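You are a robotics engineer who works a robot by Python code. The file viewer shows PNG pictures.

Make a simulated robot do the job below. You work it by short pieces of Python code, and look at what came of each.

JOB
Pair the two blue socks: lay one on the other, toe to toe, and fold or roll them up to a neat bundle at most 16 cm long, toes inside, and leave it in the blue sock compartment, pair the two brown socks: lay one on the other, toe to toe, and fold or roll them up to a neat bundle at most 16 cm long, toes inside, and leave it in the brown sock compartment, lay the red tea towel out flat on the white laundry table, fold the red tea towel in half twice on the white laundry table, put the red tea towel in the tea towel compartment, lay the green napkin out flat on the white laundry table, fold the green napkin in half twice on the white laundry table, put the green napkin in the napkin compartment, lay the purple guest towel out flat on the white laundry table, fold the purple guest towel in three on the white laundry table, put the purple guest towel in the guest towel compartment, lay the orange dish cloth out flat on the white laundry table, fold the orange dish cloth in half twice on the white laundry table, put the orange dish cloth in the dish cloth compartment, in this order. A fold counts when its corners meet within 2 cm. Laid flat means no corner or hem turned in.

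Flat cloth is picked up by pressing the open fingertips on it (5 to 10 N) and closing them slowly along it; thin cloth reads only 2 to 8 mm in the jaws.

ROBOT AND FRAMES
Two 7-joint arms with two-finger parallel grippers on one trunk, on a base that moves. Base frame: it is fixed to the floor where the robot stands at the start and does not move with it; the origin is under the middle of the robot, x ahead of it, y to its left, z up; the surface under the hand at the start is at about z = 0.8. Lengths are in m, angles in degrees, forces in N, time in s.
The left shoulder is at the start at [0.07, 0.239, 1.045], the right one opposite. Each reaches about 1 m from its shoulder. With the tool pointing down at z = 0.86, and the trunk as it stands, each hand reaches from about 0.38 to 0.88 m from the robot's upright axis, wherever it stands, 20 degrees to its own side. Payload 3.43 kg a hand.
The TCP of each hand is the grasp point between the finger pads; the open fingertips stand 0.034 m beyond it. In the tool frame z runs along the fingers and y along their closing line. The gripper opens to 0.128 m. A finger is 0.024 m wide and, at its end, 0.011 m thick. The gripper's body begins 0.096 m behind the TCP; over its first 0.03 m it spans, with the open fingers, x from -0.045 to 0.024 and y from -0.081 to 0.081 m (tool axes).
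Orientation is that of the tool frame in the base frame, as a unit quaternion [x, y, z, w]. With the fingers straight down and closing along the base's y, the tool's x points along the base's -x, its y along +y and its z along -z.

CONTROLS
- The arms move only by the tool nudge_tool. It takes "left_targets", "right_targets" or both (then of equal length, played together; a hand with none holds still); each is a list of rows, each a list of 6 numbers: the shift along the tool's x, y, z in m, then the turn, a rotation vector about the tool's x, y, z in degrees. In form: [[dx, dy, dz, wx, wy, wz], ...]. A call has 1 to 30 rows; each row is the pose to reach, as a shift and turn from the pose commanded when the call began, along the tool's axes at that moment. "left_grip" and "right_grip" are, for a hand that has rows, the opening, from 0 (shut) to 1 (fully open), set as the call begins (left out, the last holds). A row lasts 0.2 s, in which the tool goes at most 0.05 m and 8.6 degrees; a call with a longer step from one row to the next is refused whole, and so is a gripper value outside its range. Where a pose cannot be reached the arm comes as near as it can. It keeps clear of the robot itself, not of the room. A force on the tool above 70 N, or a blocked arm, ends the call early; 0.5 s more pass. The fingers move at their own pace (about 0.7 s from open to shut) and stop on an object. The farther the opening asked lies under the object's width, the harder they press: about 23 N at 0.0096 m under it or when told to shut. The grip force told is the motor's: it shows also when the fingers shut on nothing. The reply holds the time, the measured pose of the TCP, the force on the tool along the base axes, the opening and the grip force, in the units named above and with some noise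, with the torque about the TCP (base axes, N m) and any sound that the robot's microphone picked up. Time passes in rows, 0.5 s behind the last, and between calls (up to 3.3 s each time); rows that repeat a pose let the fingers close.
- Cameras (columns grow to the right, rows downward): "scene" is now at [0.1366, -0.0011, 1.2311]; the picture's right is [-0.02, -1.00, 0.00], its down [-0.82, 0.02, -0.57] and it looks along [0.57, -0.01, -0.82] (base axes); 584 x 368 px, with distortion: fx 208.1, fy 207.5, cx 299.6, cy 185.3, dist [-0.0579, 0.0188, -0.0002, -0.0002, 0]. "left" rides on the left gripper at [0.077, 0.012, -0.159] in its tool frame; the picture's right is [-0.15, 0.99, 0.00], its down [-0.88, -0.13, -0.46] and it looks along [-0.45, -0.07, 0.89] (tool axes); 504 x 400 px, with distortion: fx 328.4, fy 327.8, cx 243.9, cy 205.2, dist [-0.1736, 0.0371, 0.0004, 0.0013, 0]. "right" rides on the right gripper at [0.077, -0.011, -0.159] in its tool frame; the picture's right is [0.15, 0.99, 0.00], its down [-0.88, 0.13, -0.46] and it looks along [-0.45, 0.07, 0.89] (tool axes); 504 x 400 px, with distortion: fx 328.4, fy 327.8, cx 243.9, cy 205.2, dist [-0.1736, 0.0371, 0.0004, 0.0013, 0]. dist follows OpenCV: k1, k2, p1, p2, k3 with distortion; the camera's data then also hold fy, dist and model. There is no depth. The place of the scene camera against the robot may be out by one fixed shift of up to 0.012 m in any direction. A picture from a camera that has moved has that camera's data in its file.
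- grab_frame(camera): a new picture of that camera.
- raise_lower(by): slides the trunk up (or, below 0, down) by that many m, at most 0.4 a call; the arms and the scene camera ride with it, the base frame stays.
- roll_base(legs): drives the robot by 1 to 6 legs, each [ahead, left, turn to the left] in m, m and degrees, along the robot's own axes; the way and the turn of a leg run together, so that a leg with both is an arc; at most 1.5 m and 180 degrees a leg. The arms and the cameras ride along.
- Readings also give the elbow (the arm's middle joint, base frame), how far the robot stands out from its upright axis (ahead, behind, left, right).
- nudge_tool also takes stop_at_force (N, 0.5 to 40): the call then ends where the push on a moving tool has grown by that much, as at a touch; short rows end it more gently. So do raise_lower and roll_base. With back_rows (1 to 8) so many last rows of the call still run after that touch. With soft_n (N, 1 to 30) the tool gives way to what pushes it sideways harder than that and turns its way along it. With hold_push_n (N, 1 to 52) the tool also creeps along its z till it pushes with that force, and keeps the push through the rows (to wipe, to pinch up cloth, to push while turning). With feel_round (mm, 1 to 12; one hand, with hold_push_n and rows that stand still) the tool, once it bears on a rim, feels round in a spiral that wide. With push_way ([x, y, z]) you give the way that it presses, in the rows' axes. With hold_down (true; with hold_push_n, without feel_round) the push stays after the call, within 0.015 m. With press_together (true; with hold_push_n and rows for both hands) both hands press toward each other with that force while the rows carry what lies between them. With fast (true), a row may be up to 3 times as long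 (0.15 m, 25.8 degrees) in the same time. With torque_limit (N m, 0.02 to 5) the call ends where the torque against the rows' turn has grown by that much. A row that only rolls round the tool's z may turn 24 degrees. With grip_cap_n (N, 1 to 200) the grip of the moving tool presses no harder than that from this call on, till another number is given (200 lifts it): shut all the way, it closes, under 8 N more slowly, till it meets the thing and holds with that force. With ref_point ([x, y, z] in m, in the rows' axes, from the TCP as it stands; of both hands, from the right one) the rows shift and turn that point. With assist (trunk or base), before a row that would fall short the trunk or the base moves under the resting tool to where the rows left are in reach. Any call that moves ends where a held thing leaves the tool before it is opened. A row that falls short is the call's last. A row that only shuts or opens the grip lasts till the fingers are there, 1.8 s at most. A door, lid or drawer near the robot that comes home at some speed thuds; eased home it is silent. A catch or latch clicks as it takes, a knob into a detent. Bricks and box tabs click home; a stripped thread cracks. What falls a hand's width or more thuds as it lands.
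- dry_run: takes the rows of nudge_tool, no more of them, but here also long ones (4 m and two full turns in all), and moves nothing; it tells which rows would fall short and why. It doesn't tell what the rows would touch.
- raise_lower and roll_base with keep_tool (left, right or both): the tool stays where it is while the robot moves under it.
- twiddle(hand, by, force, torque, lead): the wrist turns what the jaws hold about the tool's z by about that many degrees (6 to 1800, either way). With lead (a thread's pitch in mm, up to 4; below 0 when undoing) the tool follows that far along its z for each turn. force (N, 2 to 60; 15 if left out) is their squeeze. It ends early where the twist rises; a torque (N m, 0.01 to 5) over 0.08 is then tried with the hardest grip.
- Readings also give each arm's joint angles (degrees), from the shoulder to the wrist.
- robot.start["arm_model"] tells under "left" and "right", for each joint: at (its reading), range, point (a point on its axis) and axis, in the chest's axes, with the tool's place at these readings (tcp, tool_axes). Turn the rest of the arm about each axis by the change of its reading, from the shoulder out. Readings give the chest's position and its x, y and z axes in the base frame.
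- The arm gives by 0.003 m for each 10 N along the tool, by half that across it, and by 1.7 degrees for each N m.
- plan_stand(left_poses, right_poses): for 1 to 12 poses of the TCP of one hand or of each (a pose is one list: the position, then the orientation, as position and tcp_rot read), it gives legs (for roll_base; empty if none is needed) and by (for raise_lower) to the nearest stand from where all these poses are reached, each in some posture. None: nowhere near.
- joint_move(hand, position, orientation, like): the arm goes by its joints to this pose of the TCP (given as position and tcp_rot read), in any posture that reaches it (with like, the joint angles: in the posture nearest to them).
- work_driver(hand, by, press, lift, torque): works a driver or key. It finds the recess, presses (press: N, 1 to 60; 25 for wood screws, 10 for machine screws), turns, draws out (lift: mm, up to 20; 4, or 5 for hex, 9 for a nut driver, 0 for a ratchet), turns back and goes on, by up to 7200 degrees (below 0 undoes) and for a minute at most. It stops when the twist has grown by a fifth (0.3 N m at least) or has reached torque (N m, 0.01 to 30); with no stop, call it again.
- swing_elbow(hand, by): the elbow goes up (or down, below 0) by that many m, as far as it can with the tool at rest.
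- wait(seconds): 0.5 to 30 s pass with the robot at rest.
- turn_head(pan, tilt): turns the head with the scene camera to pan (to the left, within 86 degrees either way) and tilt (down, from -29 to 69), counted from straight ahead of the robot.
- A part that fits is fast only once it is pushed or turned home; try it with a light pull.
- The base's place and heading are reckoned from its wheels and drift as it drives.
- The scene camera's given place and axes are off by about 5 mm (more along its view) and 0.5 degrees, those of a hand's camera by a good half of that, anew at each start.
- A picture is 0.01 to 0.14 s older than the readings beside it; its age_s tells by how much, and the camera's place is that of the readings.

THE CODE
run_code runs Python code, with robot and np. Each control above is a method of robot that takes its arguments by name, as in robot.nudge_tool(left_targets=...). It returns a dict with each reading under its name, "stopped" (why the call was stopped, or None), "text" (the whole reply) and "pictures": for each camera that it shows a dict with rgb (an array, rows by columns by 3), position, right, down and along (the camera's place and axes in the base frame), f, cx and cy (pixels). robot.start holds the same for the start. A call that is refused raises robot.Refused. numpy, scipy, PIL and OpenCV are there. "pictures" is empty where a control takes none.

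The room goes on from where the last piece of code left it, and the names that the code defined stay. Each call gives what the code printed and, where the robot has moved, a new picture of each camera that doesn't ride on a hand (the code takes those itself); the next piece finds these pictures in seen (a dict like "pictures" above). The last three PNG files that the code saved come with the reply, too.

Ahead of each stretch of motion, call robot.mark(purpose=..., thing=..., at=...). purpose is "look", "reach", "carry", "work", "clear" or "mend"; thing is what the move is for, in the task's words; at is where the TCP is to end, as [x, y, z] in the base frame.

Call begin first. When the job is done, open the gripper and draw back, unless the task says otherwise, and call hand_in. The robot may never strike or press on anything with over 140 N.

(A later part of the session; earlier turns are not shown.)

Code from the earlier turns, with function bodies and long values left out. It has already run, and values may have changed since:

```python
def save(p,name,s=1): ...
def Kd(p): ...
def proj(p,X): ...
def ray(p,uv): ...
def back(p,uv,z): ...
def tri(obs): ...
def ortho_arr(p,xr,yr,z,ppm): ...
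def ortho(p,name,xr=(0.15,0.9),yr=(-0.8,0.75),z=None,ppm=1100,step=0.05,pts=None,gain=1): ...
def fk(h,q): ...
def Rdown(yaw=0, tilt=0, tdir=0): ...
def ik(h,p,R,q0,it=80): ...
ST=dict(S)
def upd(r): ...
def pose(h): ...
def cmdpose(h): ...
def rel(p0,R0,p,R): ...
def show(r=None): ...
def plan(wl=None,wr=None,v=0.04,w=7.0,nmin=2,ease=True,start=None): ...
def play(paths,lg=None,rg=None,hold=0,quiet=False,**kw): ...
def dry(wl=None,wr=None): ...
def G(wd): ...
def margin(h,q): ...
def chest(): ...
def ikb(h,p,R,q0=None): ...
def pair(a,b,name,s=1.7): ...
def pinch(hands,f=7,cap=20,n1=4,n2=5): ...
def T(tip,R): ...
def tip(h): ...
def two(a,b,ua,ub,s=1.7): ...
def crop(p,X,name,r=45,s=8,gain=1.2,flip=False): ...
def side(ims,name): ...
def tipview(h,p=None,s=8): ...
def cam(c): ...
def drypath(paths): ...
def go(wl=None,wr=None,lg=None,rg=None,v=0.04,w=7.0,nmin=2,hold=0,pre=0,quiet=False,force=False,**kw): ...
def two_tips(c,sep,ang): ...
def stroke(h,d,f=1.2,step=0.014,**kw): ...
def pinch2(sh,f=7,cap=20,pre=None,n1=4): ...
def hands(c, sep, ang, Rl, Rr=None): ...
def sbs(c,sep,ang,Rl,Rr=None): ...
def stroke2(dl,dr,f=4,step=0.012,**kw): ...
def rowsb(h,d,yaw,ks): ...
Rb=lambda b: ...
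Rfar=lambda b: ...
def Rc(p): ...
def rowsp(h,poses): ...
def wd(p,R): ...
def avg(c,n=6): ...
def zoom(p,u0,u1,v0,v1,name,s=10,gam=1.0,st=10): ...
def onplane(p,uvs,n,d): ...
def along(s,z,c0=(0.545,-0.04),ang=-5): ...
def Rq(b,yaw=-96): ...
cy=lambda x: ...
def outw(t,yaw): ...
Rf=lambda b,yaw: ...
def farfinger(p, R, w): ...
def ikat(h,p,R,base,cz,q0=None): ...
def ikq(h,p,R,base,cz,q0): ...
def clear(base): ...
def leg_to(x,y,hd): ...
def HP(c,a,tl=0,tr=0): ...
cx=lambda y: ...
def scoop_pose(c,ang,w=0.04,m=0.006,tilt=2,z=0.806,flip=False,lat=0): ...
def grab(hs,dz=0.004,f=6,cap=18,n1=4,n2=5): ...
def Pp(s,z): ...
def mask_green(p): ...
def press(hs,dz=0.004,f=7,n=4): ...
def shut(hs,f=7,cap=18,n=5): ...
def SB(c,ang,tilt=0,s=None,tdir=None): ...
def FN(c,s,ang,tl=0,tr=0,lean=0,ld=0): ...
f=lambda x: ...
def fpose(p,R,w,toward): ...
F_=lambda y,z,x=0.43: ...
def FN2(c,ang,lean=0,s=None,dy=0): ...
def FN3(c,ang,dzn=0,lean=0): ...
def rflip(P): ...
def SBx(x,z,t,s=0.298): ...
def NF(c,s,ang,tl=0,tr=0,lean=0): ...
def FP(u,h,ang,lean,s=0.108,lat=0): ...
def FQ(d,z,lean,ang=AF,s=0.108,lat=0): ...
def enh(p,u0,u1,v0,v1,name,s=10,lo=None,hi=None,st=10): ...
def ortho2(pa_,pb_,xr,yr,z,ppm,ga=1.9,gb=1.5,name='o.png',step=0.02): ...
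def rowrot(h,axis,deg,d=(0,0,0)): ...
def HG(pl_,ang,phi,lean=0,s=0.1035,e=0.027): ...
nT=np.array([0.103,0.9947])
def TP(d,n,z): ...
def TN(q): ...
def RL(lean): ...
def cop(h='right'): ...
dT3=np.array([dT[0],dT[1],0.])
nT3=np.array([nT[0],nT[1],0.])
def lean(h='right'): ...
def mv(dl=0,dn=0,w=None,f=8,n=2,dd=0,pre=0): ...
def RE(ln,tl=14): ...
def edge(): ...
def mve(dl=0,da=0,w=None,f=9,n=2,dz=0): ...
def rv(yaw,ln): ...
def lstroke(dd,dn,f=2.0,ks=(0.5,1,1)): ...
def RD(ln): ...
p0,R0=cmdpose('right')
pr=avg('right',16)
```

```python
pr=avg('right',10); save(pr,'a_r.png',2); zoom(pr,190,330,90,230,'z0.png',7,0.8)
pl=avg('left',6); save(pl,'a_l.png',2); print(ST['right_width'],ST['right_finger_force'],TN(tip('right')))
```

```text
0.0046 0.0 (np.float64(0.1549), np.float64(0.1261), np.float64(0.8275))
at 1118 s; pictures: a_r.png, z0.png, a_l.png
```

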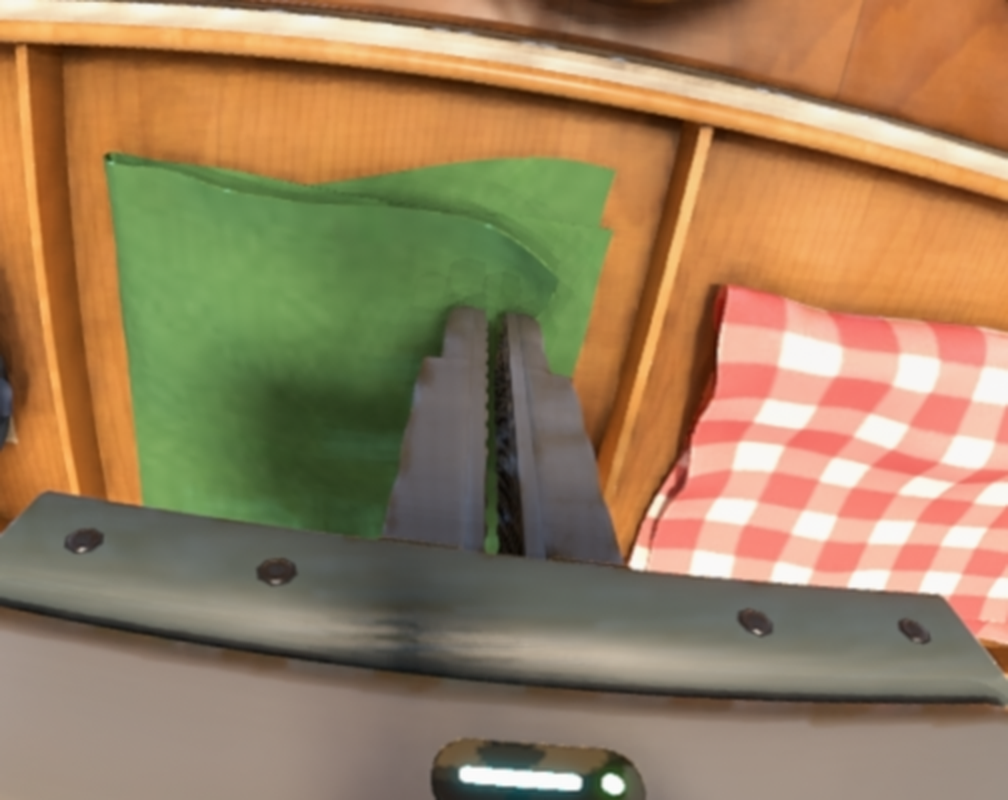

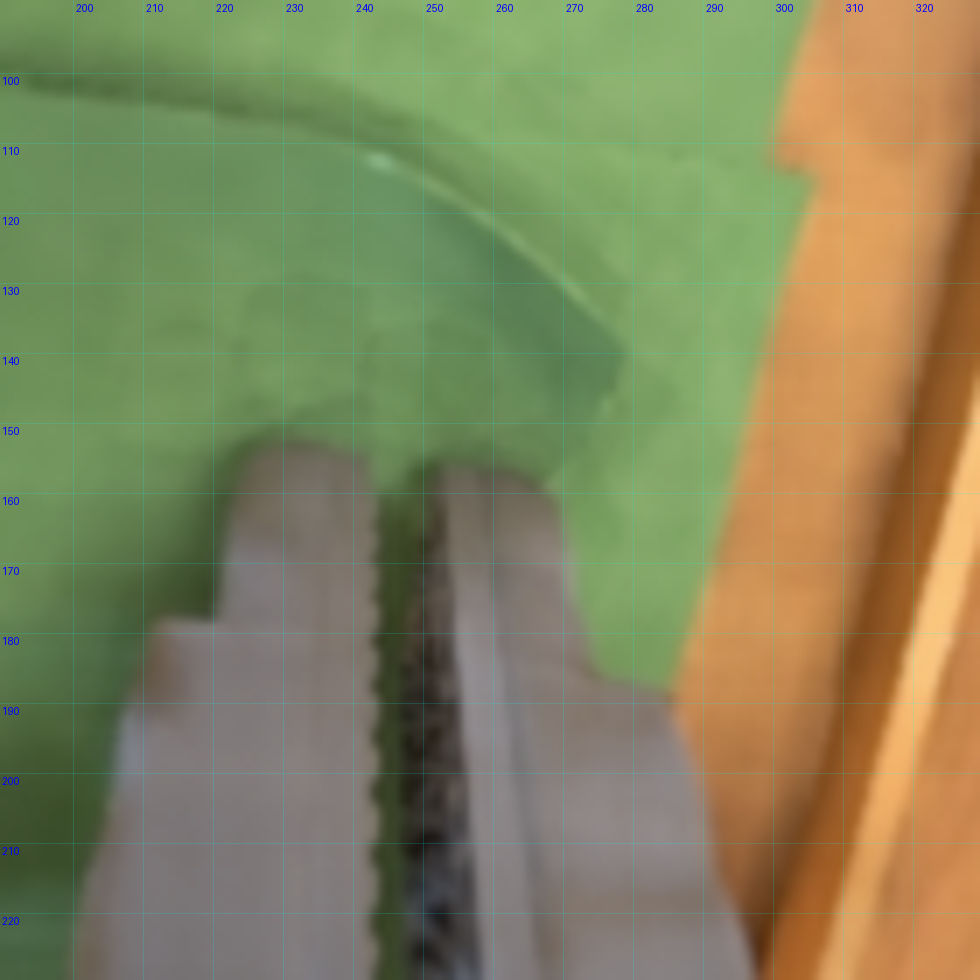

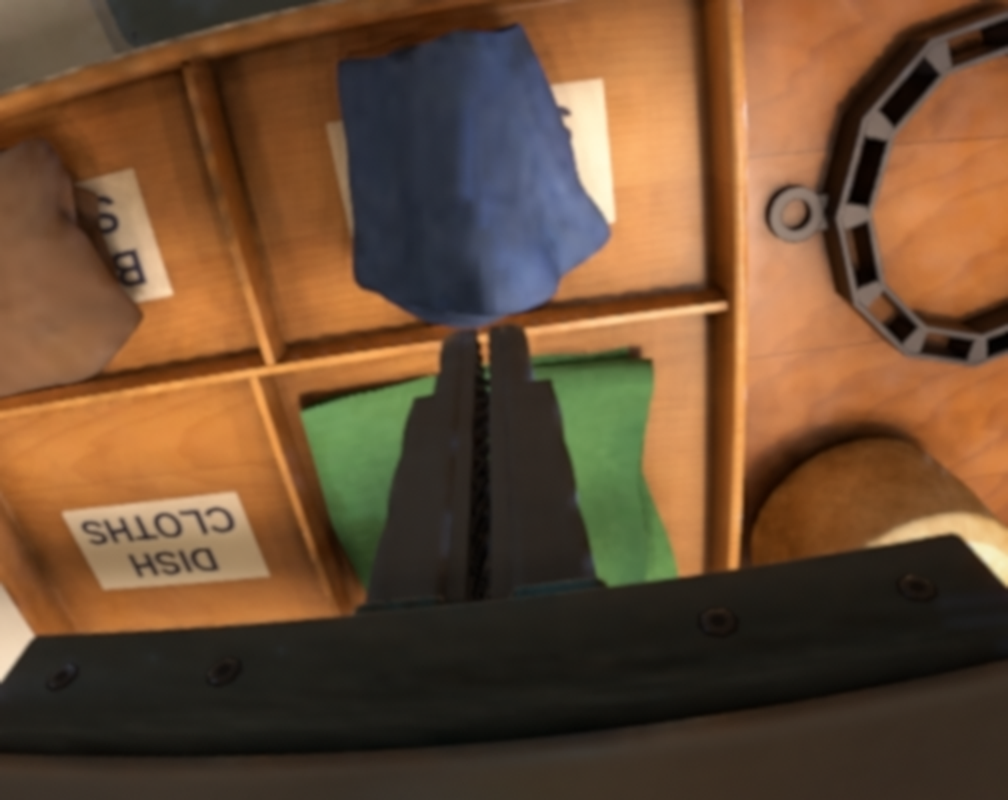

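```python
prA=pr
go(wr=[T(TP(0.150,0.115,0.845),RD(0))],rg=G(0.035),v=0.02,pre=1,quiet=True)
pr=avg('right',12); save(pr,'a_r.png',2); zoom(pr,215,335,50,150,'z0.png',9,0.9)
```

```text
at 1119 s; pictures: scene, a_r.png, z0.png
```

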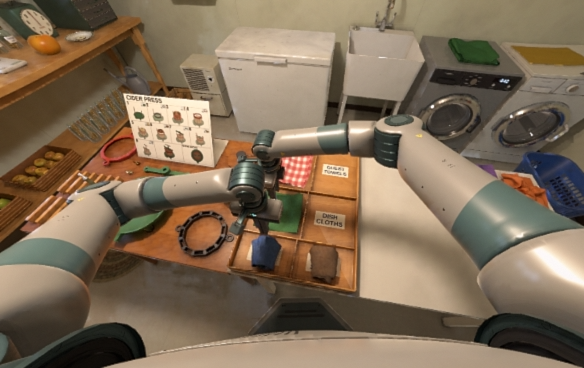

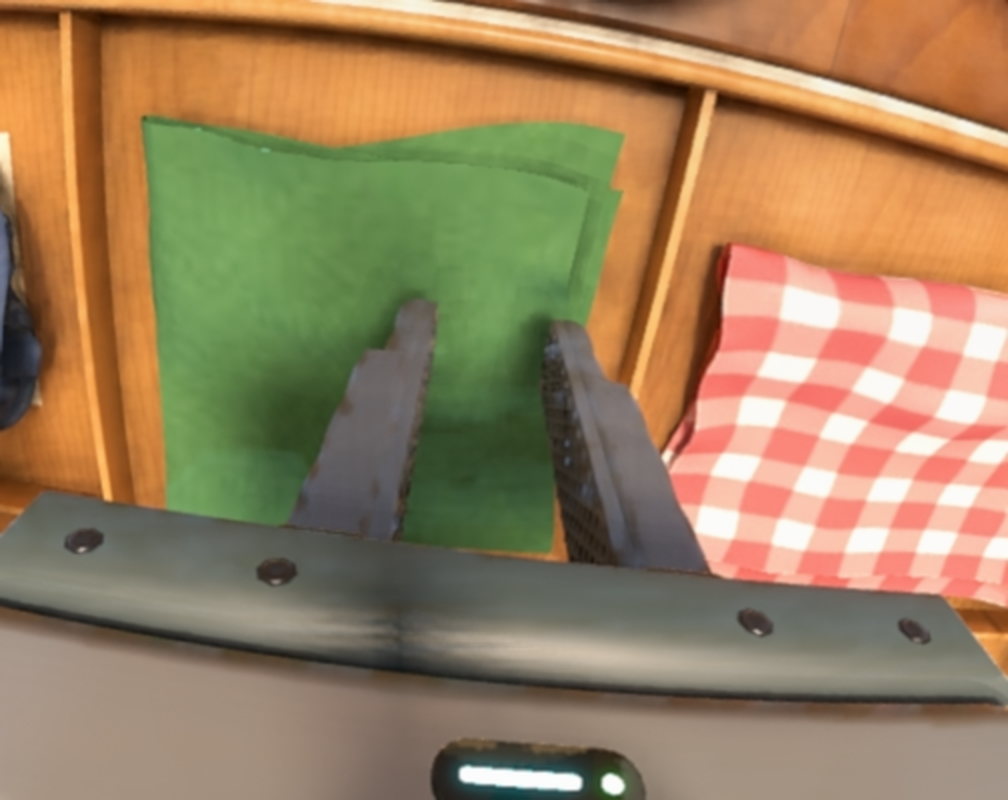

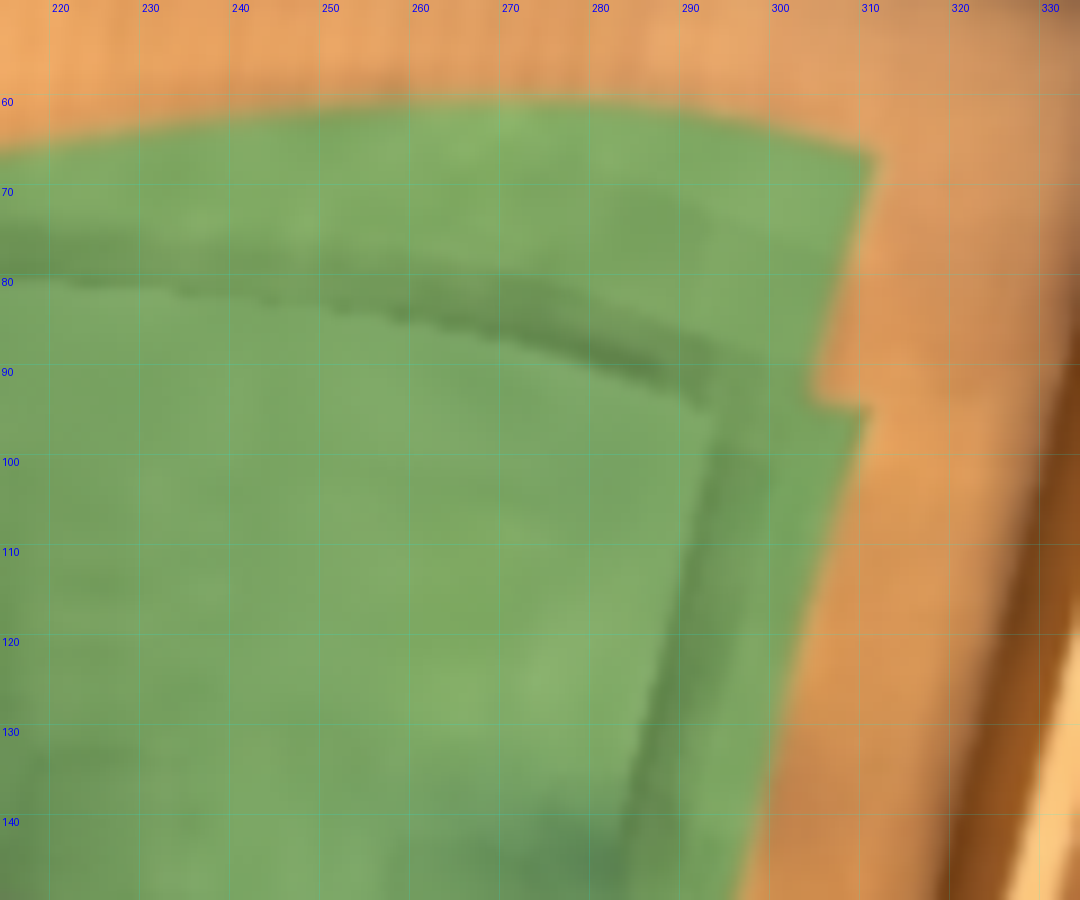

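```python
C=[]
for uv in [(312,66.5),(311.5,94.5),(294,95)]:
    q=[np.round(TN(back(pr,[uv],z)[0]),4) for z in (0.8075,0.815,0.822)]; C.append(q); print(uv,q)
print(np.linalg.norm(C[0][0]-C[1][0]),[round(np.linalg.norm(C[0][0]-C[2][i]),4) for i in range(3)])
print(pr['position'],TN(pr['position']))
ortho(pr,'o.png',(0.36,0.60),(0.44,0.68),0.808,4000,0.02,gain=1.2); enh(pr,60,330,50,280,'e.png',4)
```

```text
(312, 66.5) [array([0.1868, 0.1813, 0.8075]), array([0.1852, 0.1815, 0.815 ]), array([0.1837, 0.1818, 0.822 ])]
(311.5, 94.5) [array([0.1906, 0.1626, 0.8075]), array([0.1888, 0.1634, 0.815 ]), array([0.1873, 0.1642, 0.822 ])]
(294, 95) [array([0.1785, 0.1602, 0.8075]), array([0.1772, 0.1611, 0.815 ]), array([0.1759, 0.162 , 0.822 ])]
0.019082190649922764 [np.float64(0.0227), np.float64(0.0236), np.float64(0.0265)]
[0.5123 0.652  1.0397] (np.float64(0.1375), np.float64(0.1892), np.float64(1.0397))
at 1119 s; pictures: o.png, e.png
```

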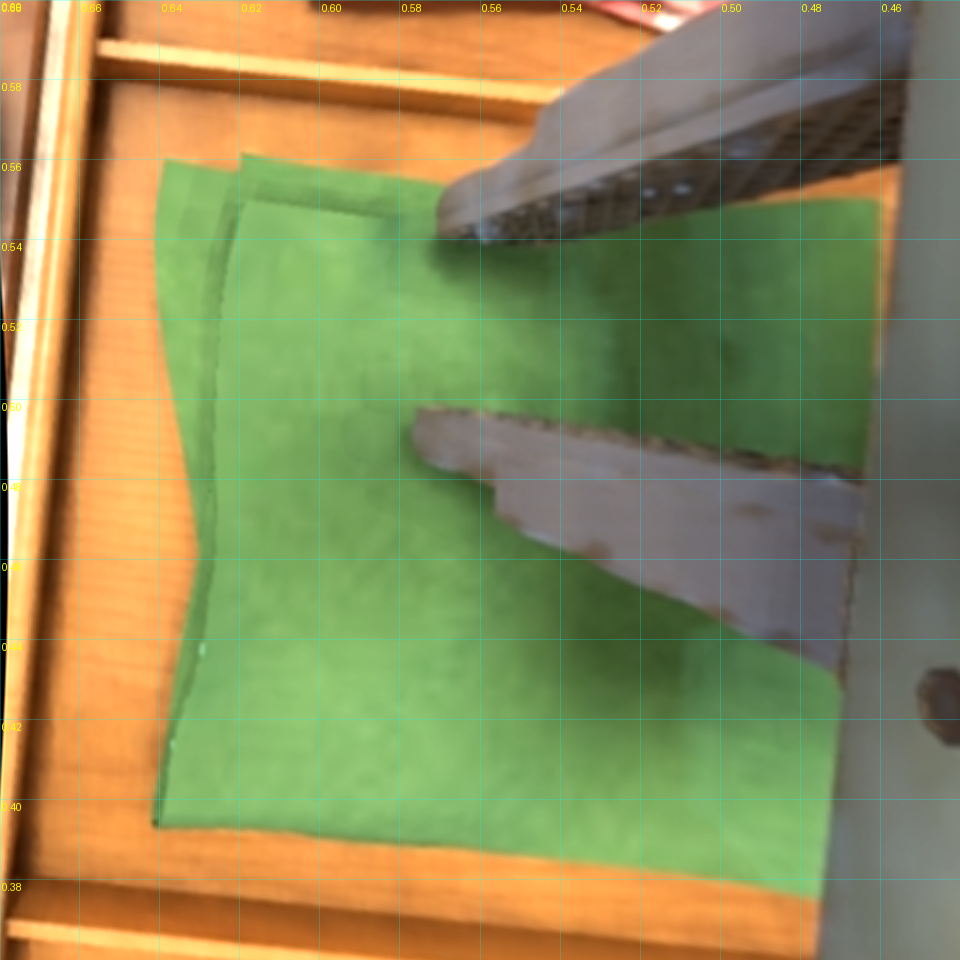

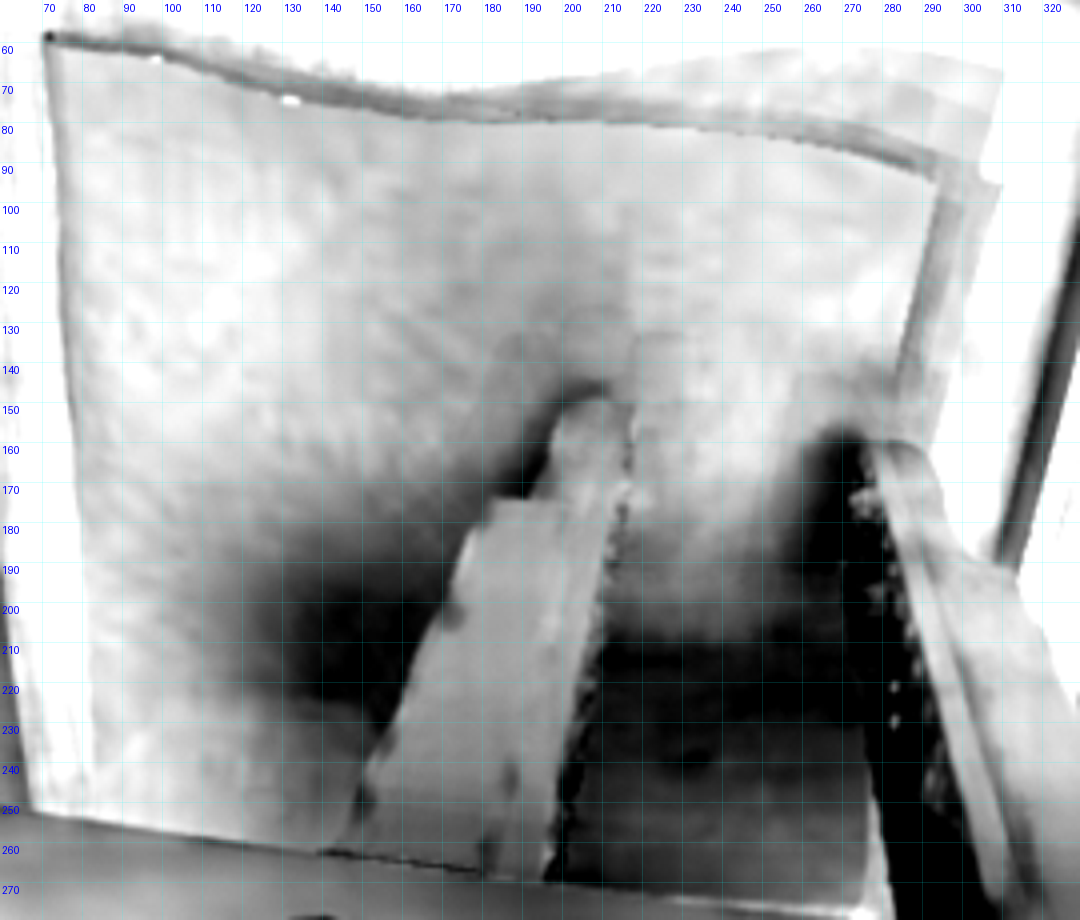

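```python
ya=0.0; aV=nT3.copy(); bV=dT3.copy()
go(wr=[T(TP(0.158,0.10,0.85),Rdown(-140)),T(TP(0.166,0.085,0.846),RL(0))],rg=G(0.02),v=0.03,w=8,quiet=True)
pr=avg('right',12); zoom(pr,110,400,85,230,'z.png',4,0.8); enh(pr,110,400,85,270,'e.png',4)
```

```text
at 1122 s; pictures: scene, z.png, e.png
```

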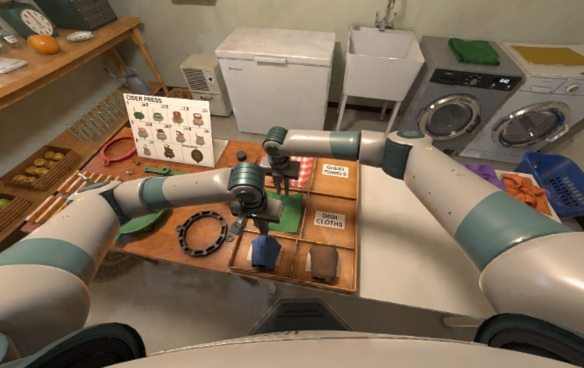

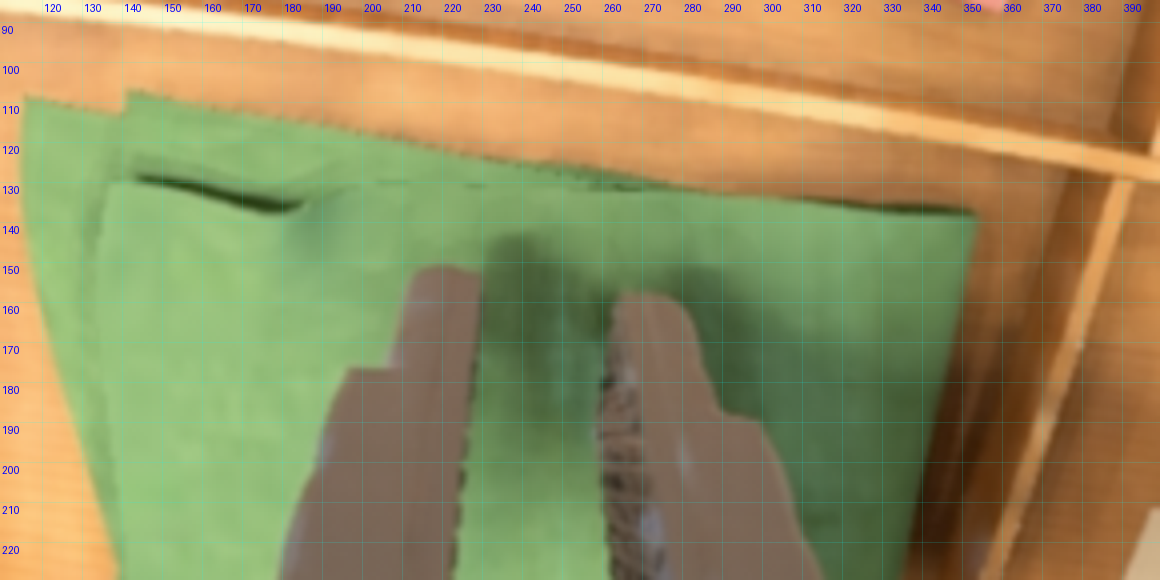

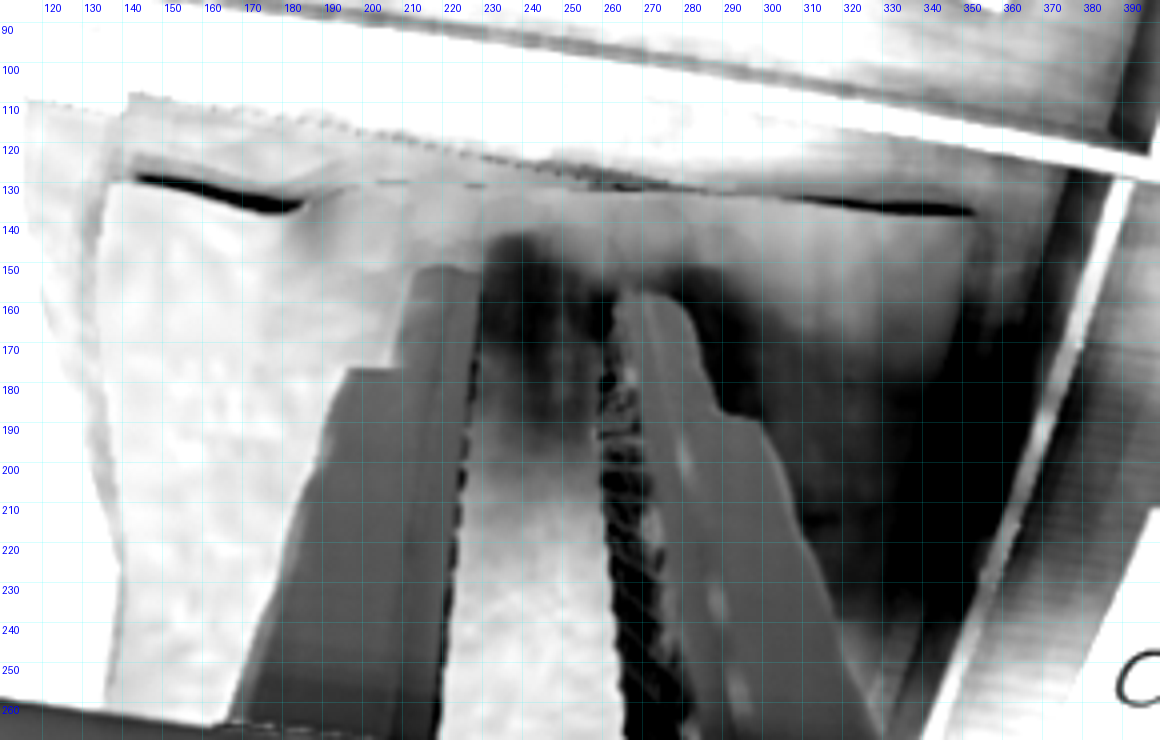

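```python
save(pr,'a_r.png',2); zoom(pr,300,420,105,275,'z.png',6,0.7)
for uv,z in [((353.5,138),0.808),((346,180),0.808),((335,230),0.808),((115.5,109),0.8075),((141,107.5),0.8075),((136,130),0.812),((374,130),0.806),((356,180),0.806),((388,133),0.830)]: print(uv,np.round(TN(back(pr,[uv],z)[0]),4))
print(np.round(proj(pr,[TP(0.2025,0,0.806),TP(0.15,0,0.806),TP(0.2025,0,0.830),TP(0.15,0,0.830)]),1))
```

```text
(353.5, 138) [0.1889 0.007  0.808 ]
(346, 180) [0.1553 0.0034 0.808 ]
(335, 230) [ 0.1096 -0.0003  0.808 ]
(115.5, 109) [0.1864 0.1804 0.8075]
(141, 107.5) [0.1894 0.1616 0.8075]
(136, 130) [0.1739 0.1636 0.812 ]
(374, 130) [ 0.1969 -0.0076  0.806 ]
(356, 180) [ 0.1557 -0.0054  0.806 ]
(388, 133) [ 0.2015 -0.0071  0.83  ]
[[366.6 121. ]
 [347.6 185.6]
 [378.8 129.8]
 [356.8 199.5]]
at 1122 s; pictures: a_r.png, z.png
```

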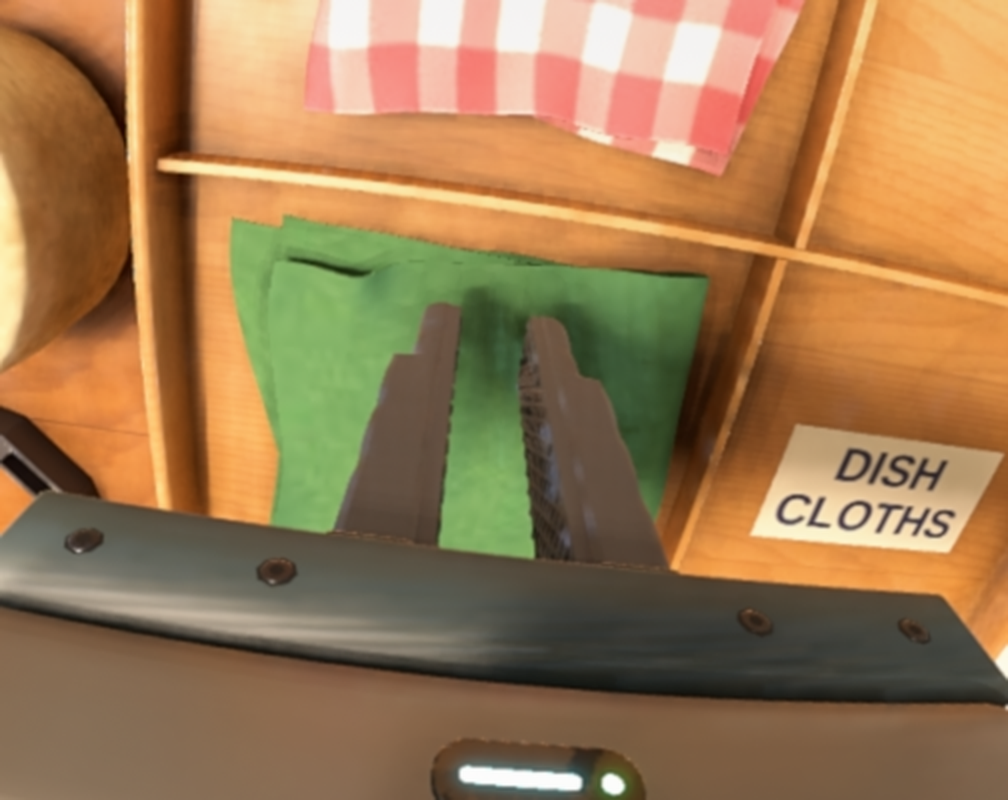

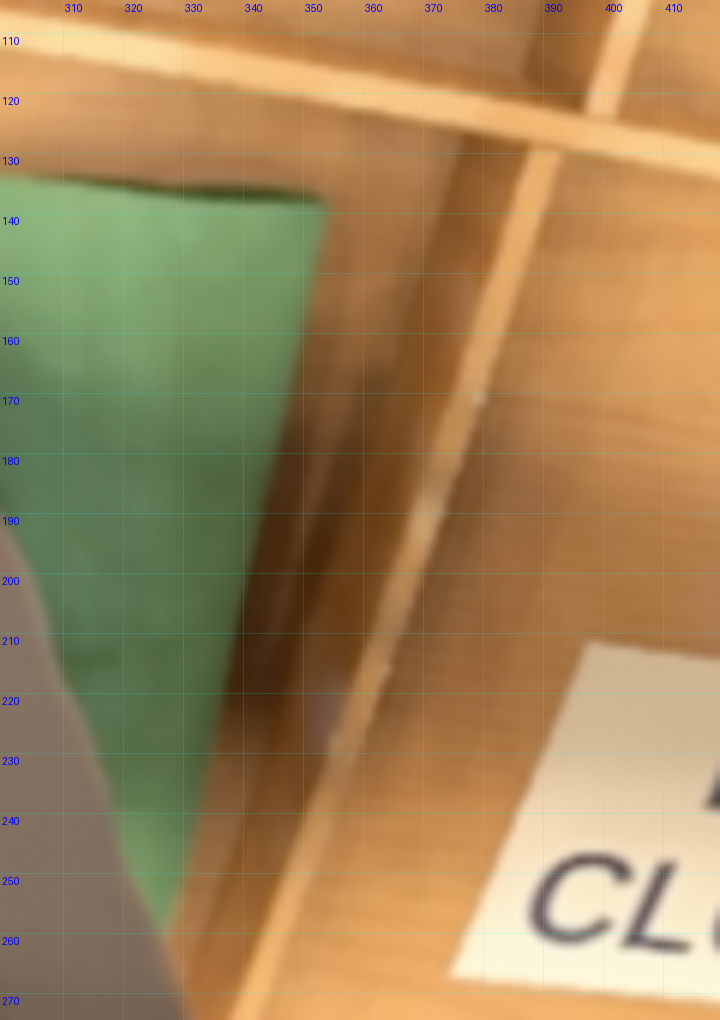

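```python
EP=np.array([0,0,0.034])
go(wr=[T(TP(0.162,0.108,0.824),RL(0)),T(TP(0.162,0.114,0.8125),RL(0))],v=0.02,quiet=True)
mve(dz=0.004,n=3,f=5)
upd(robot.nudge_tool(right_targets=rowsb('right',nT*0.010,0,(0.5,1,1)),hold_push_n=4)); edge()
p0,R0=cmdpose('right')
go(wr=[(p0+[0,0,0.012],R0),T(TP(0.166,0.085,0.838),RL(1)),T(TP(0.168,0.063,0.836),RL(1.8))],rg=G(0.02),v=0.025,quiet=True)
pr=avg('right',10); zoom(pr,60,380,85,270,'z.png',4,0.8)
```

```text
edge [0.1602 0.1132 0.8097] w 0.0207 F [ 0.4 -0.8  8.2] cop b,a 0.0043 0.0014 lean 0.11
edge [0.1602 0.1241 0.8085] w 0.0206 F [ 0.2 -2.4  3.9] cop b,a 0.0049 0.0114 lean 0.23
at 1127 s; pictures: scene, z.png
```

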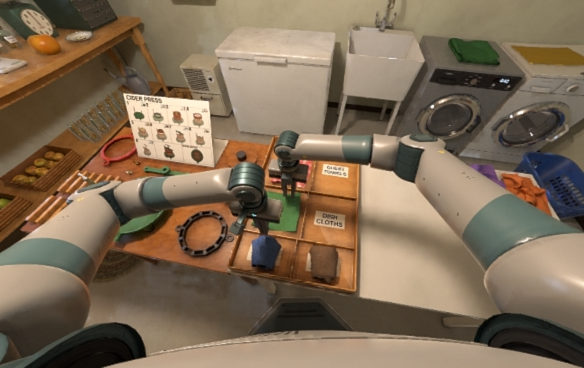

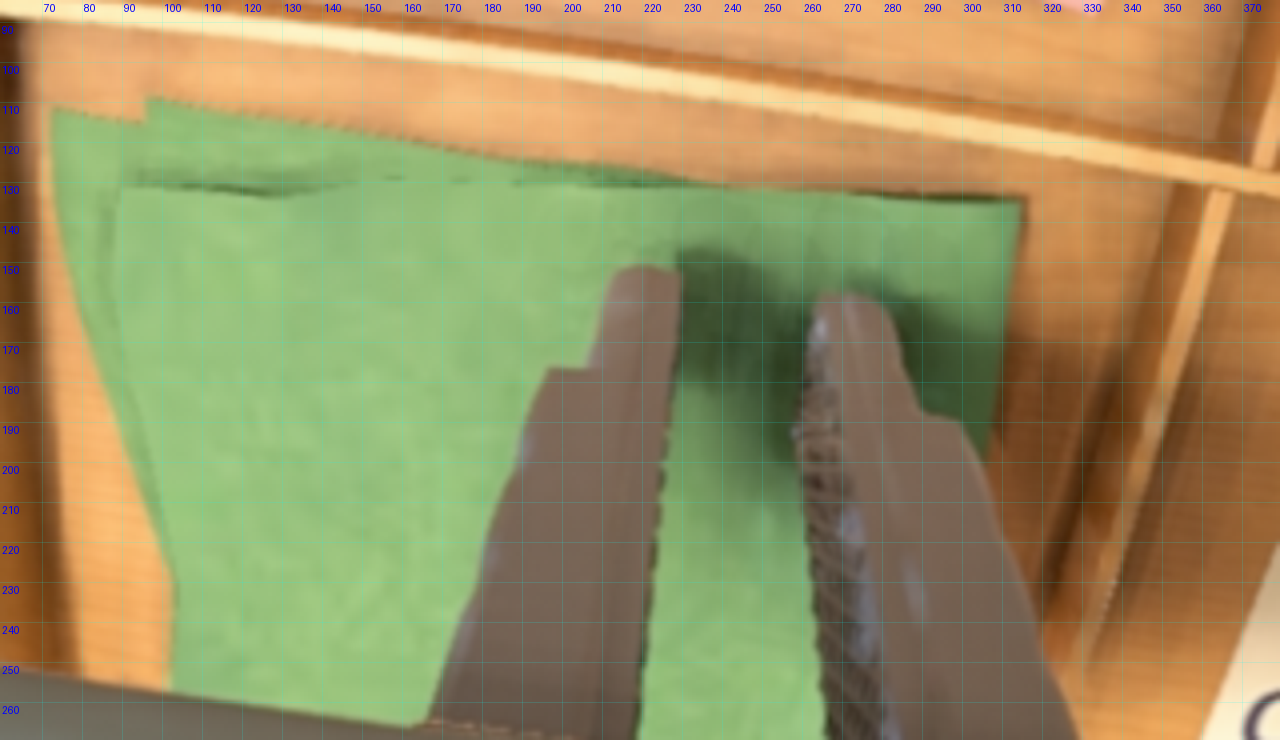

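```python
for uv,z in [((316,134),0.808),((311,170),0.808),((306.5,195),0.808),((72,111.5),0.8075),((96,109),0.8075),((69,112),0.806),((352,133),0.806),((340,175),0.806)]: print(uv,np.round(TN(back(pr,[uv],z)[0]),4))
W_=0.10; PU=np.array([0,W_/2,0.034])     # bottom edge of the outer finger's pad, tool frame
def PP(d,n,z,ln): R=RL(ln); return (np.array(TP(d,n,z))-R@PU,R)
def pus(): p,R=pose('right'); return np.round(TN(p+R@np.array([0,ST['right_width']/2,0.034])),4)
print(TN(PP(0.168,0.0135,0.81,2.5)[0]))
go(wr=[PP(0.168,0.0135,0.836,2.5)],rg=G(W_),v=0.02,hold=2,quiet=True); print(pus(),ST['right_width'])
pr=avg('right',8); zoom(pr,270,390,105,230,'z.png',7,0.7)
```

```text
(316, 134) [0.1959 0.015  0.808 ]
(311, 170) [0.1693 0.0125 0.808 ]
(306.5, 195) [0.1492 0.0113 0.808 ]
(72, 111.5) [0.1885 0.1894 0.8075]
(96, 109) [0.1921 0.1705 0.8075]
(69, 112) [0.1875 0.1926 0.806 ]
(352, 133) [ 0.2005 -0.0105  0.806 ]
(340, 175) [ 0.1683 -0.0102  0.806 ]
(np.float64(0.168), np.float64(0.062), np.float64(0.8461))
[0.166  0.0138 0.8352] 0.0994
at 1128 s; pictures: scene, z.png
```

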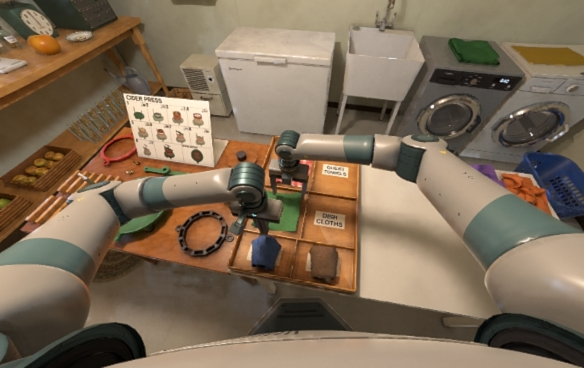

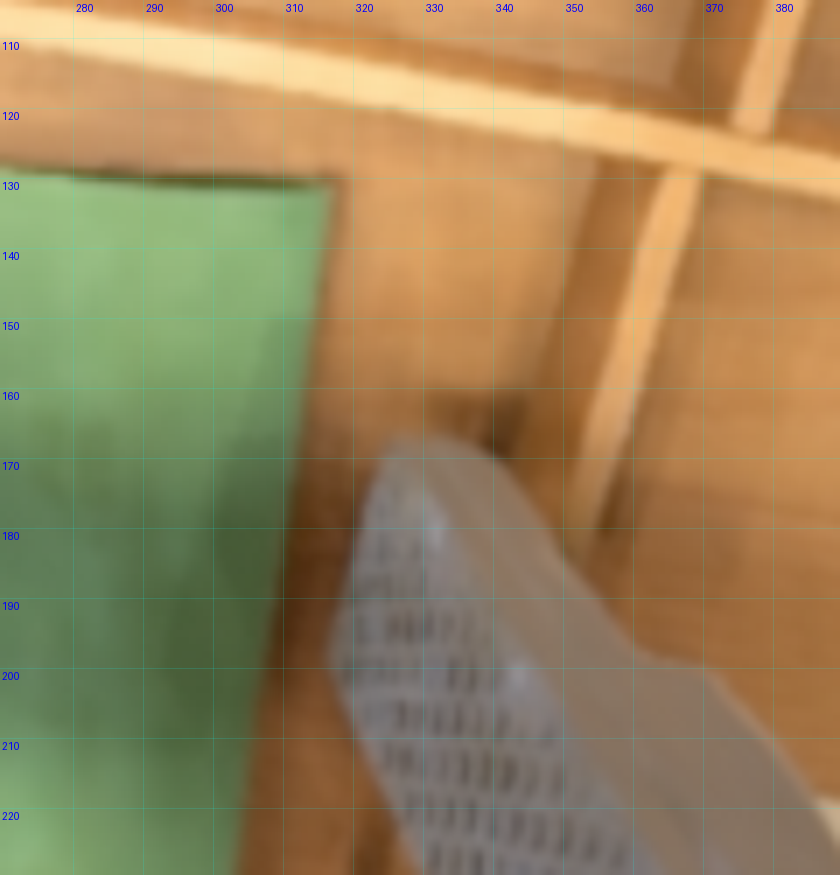

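```python
q=np.array(TN(back(pr,[(324.5,167.5)],0.8352)[0])); cr=np.array(TN(back(pr,[(312,170)],0.809)[0])); dv=np.array(TN(back(pr,[(343.5,168)],0.806)[0])); print(q,cr,dv)
off=pus()[1]-q[1]; n0=cr[1]+off-0.0025; print('offset',off,'pad n',n0,'clear',n0-off-dv[1]-0.0165)
go(wr=[PP(0.168,n0,0.828,2.5),PP(0.168,n0,0.810,2.5)],v=0.015,quiet=True)
p0,R0=cmdpose('right')
r=upd(robot.nudge_tool(right_targets=[list(R0.T@np.array([0,0,-k]))+[0,0,0] for k in (0.002,0.004,0.006)],stop_at_force=1.5)); print(r['stopped'],pus(),ST['right_contact_force'])
pr=avg('right',8); zoom(pr,200,400,115,240,'z.png',6,0.7)
```

```text
[0.1776 0.0126 0.8352] [0.1653 0.014  0.809 ] [ 0.1698 -0.0091  0.806 ]
offset 0.0011999999999999997 pad n 0.0127 clear 0.0040999999999999995
stopped in row 3 (right hand): the force on the tool changed by as much as was asked; the commanded pose now lies on the row's line, as far along as the tool got [0.1688 0.0124 0.8066] [0.0, 0.9, -0.3]
at 1130 s; pictures: scene, z.png
```

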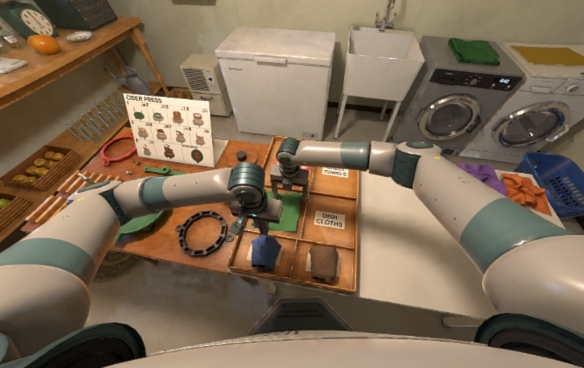

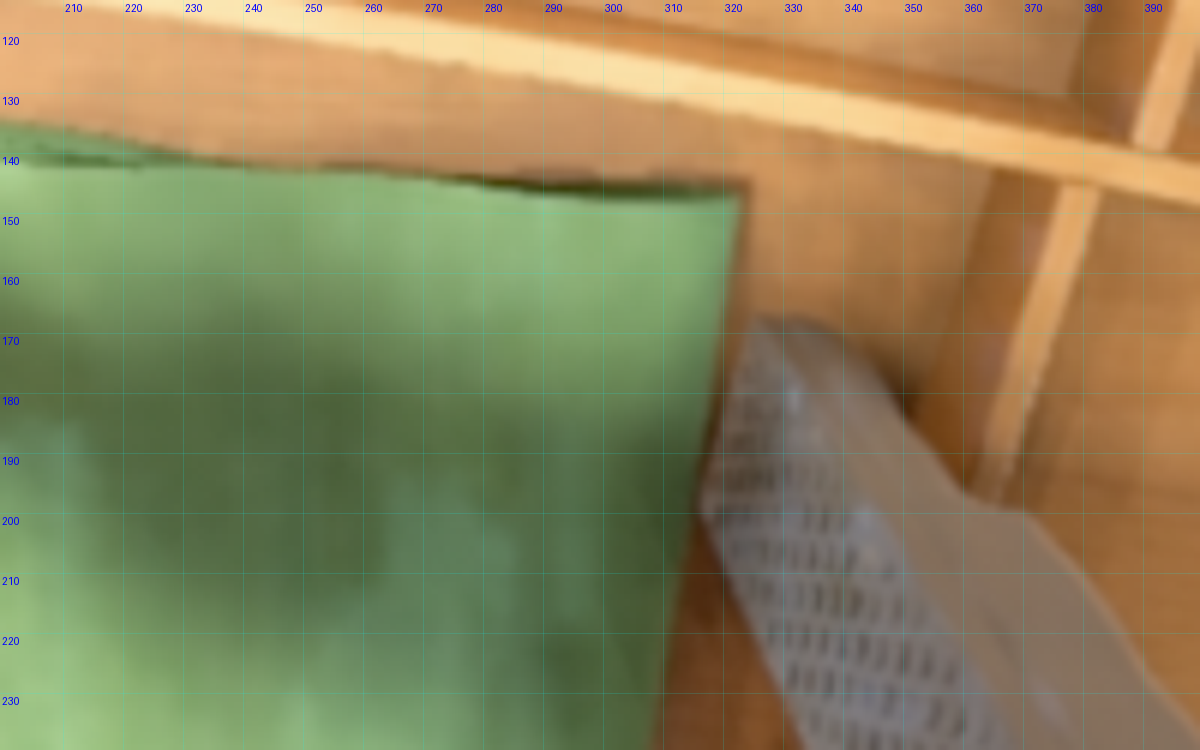

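```python
def scoop(pts):
    p0,R0=cmdpose('right'); rows=[list(R0.T@(nT3*a+np.array([0,0,b])))+[0,0,0] for a,b in pts]
    upd(robot.nudge_tool(right_targets=rows)); print(pus(),ST['right_contact_force'])
scoop([(0.0035,0),(0.0055,0.002),(0.008,0.005),(0.011,0.008),(0.014,0.009)])
pr=avg('right',8); zoom(pr,200,400,115,240,'z.png',6,0.7); save(pr,'a_r.png',2)
```

```text
[0.1685 0.0256 0.8142] [-1.0, 0.2, -0.1]
at 1132 s; pictures: scene, z.png, a_r.png
```

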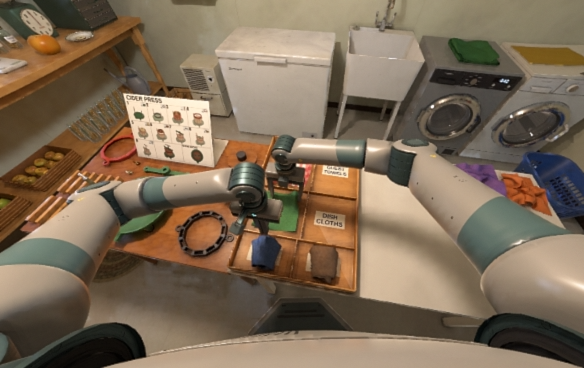

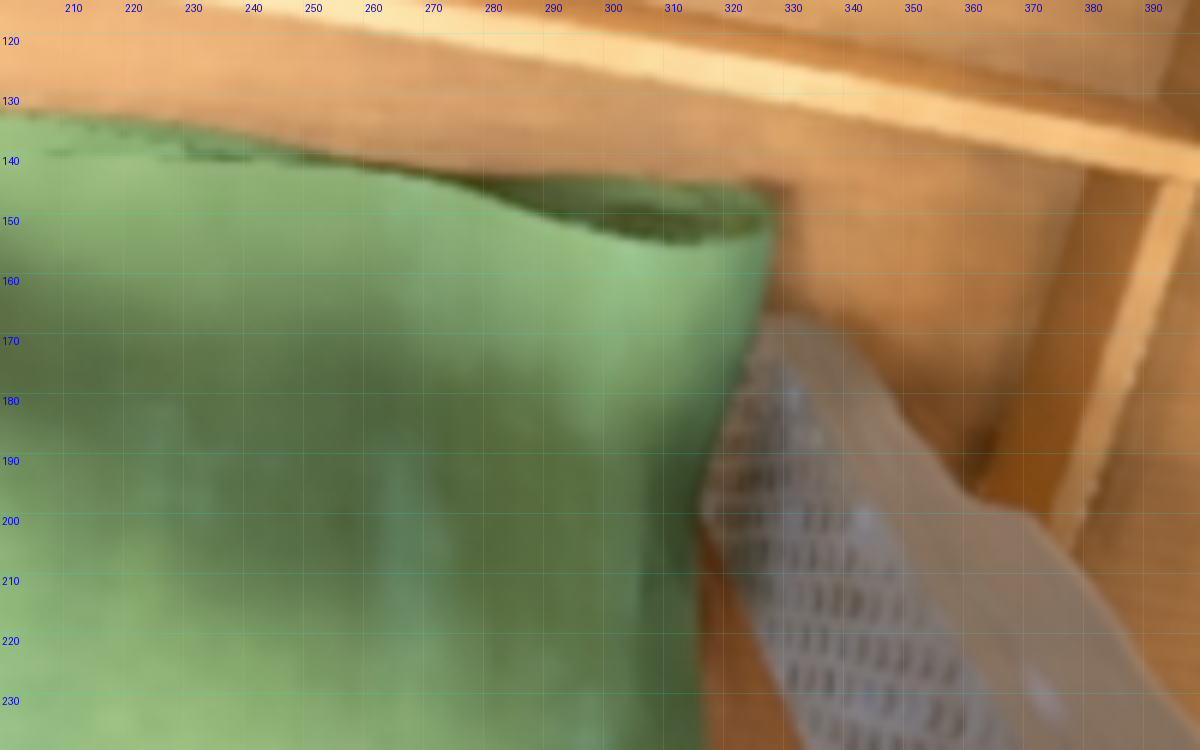

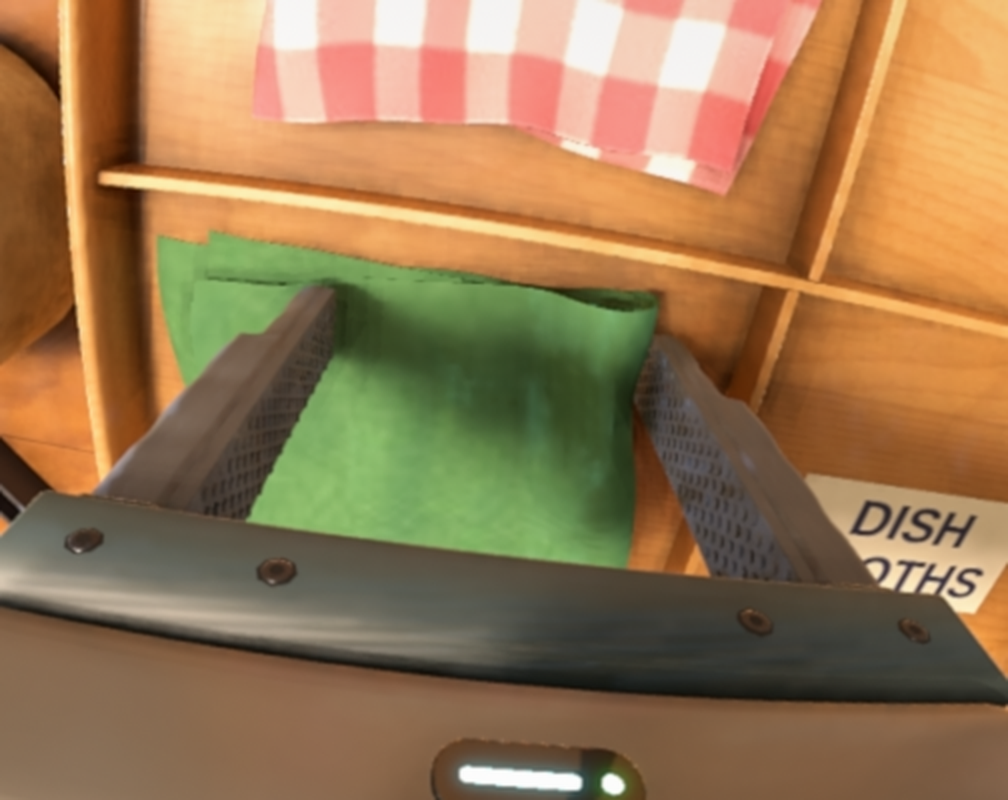

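```python
p0,R0=cmdpose('right'); pts=[(0.002,0.003,0.7),(0.006,0.004,1.5),(0.011,0.0025,2.3),(0.015,-0.001,3),(0.018,-0.003,3.5)]
rows=[list(R0.T@(nT3*a+np.array([0,0,b])))+list(R0.T@(dT3*l)) for a,b,l in pts]
upd(robot.nudge_tool(right_targets=rows,ref_point=list(PU))); print(pus(),ST['right_contact_force'])
pr=avg('right',8); zoom(pr,200,400,115,240,'z.png',6,0.7); save(pr,'a_r.png',2)
```

```text
[0.1696 0.0448 0.8105] [-0.7, -0.1, 0.6]
at 1133 s; pictures: scene, z.png, a_r.png
```

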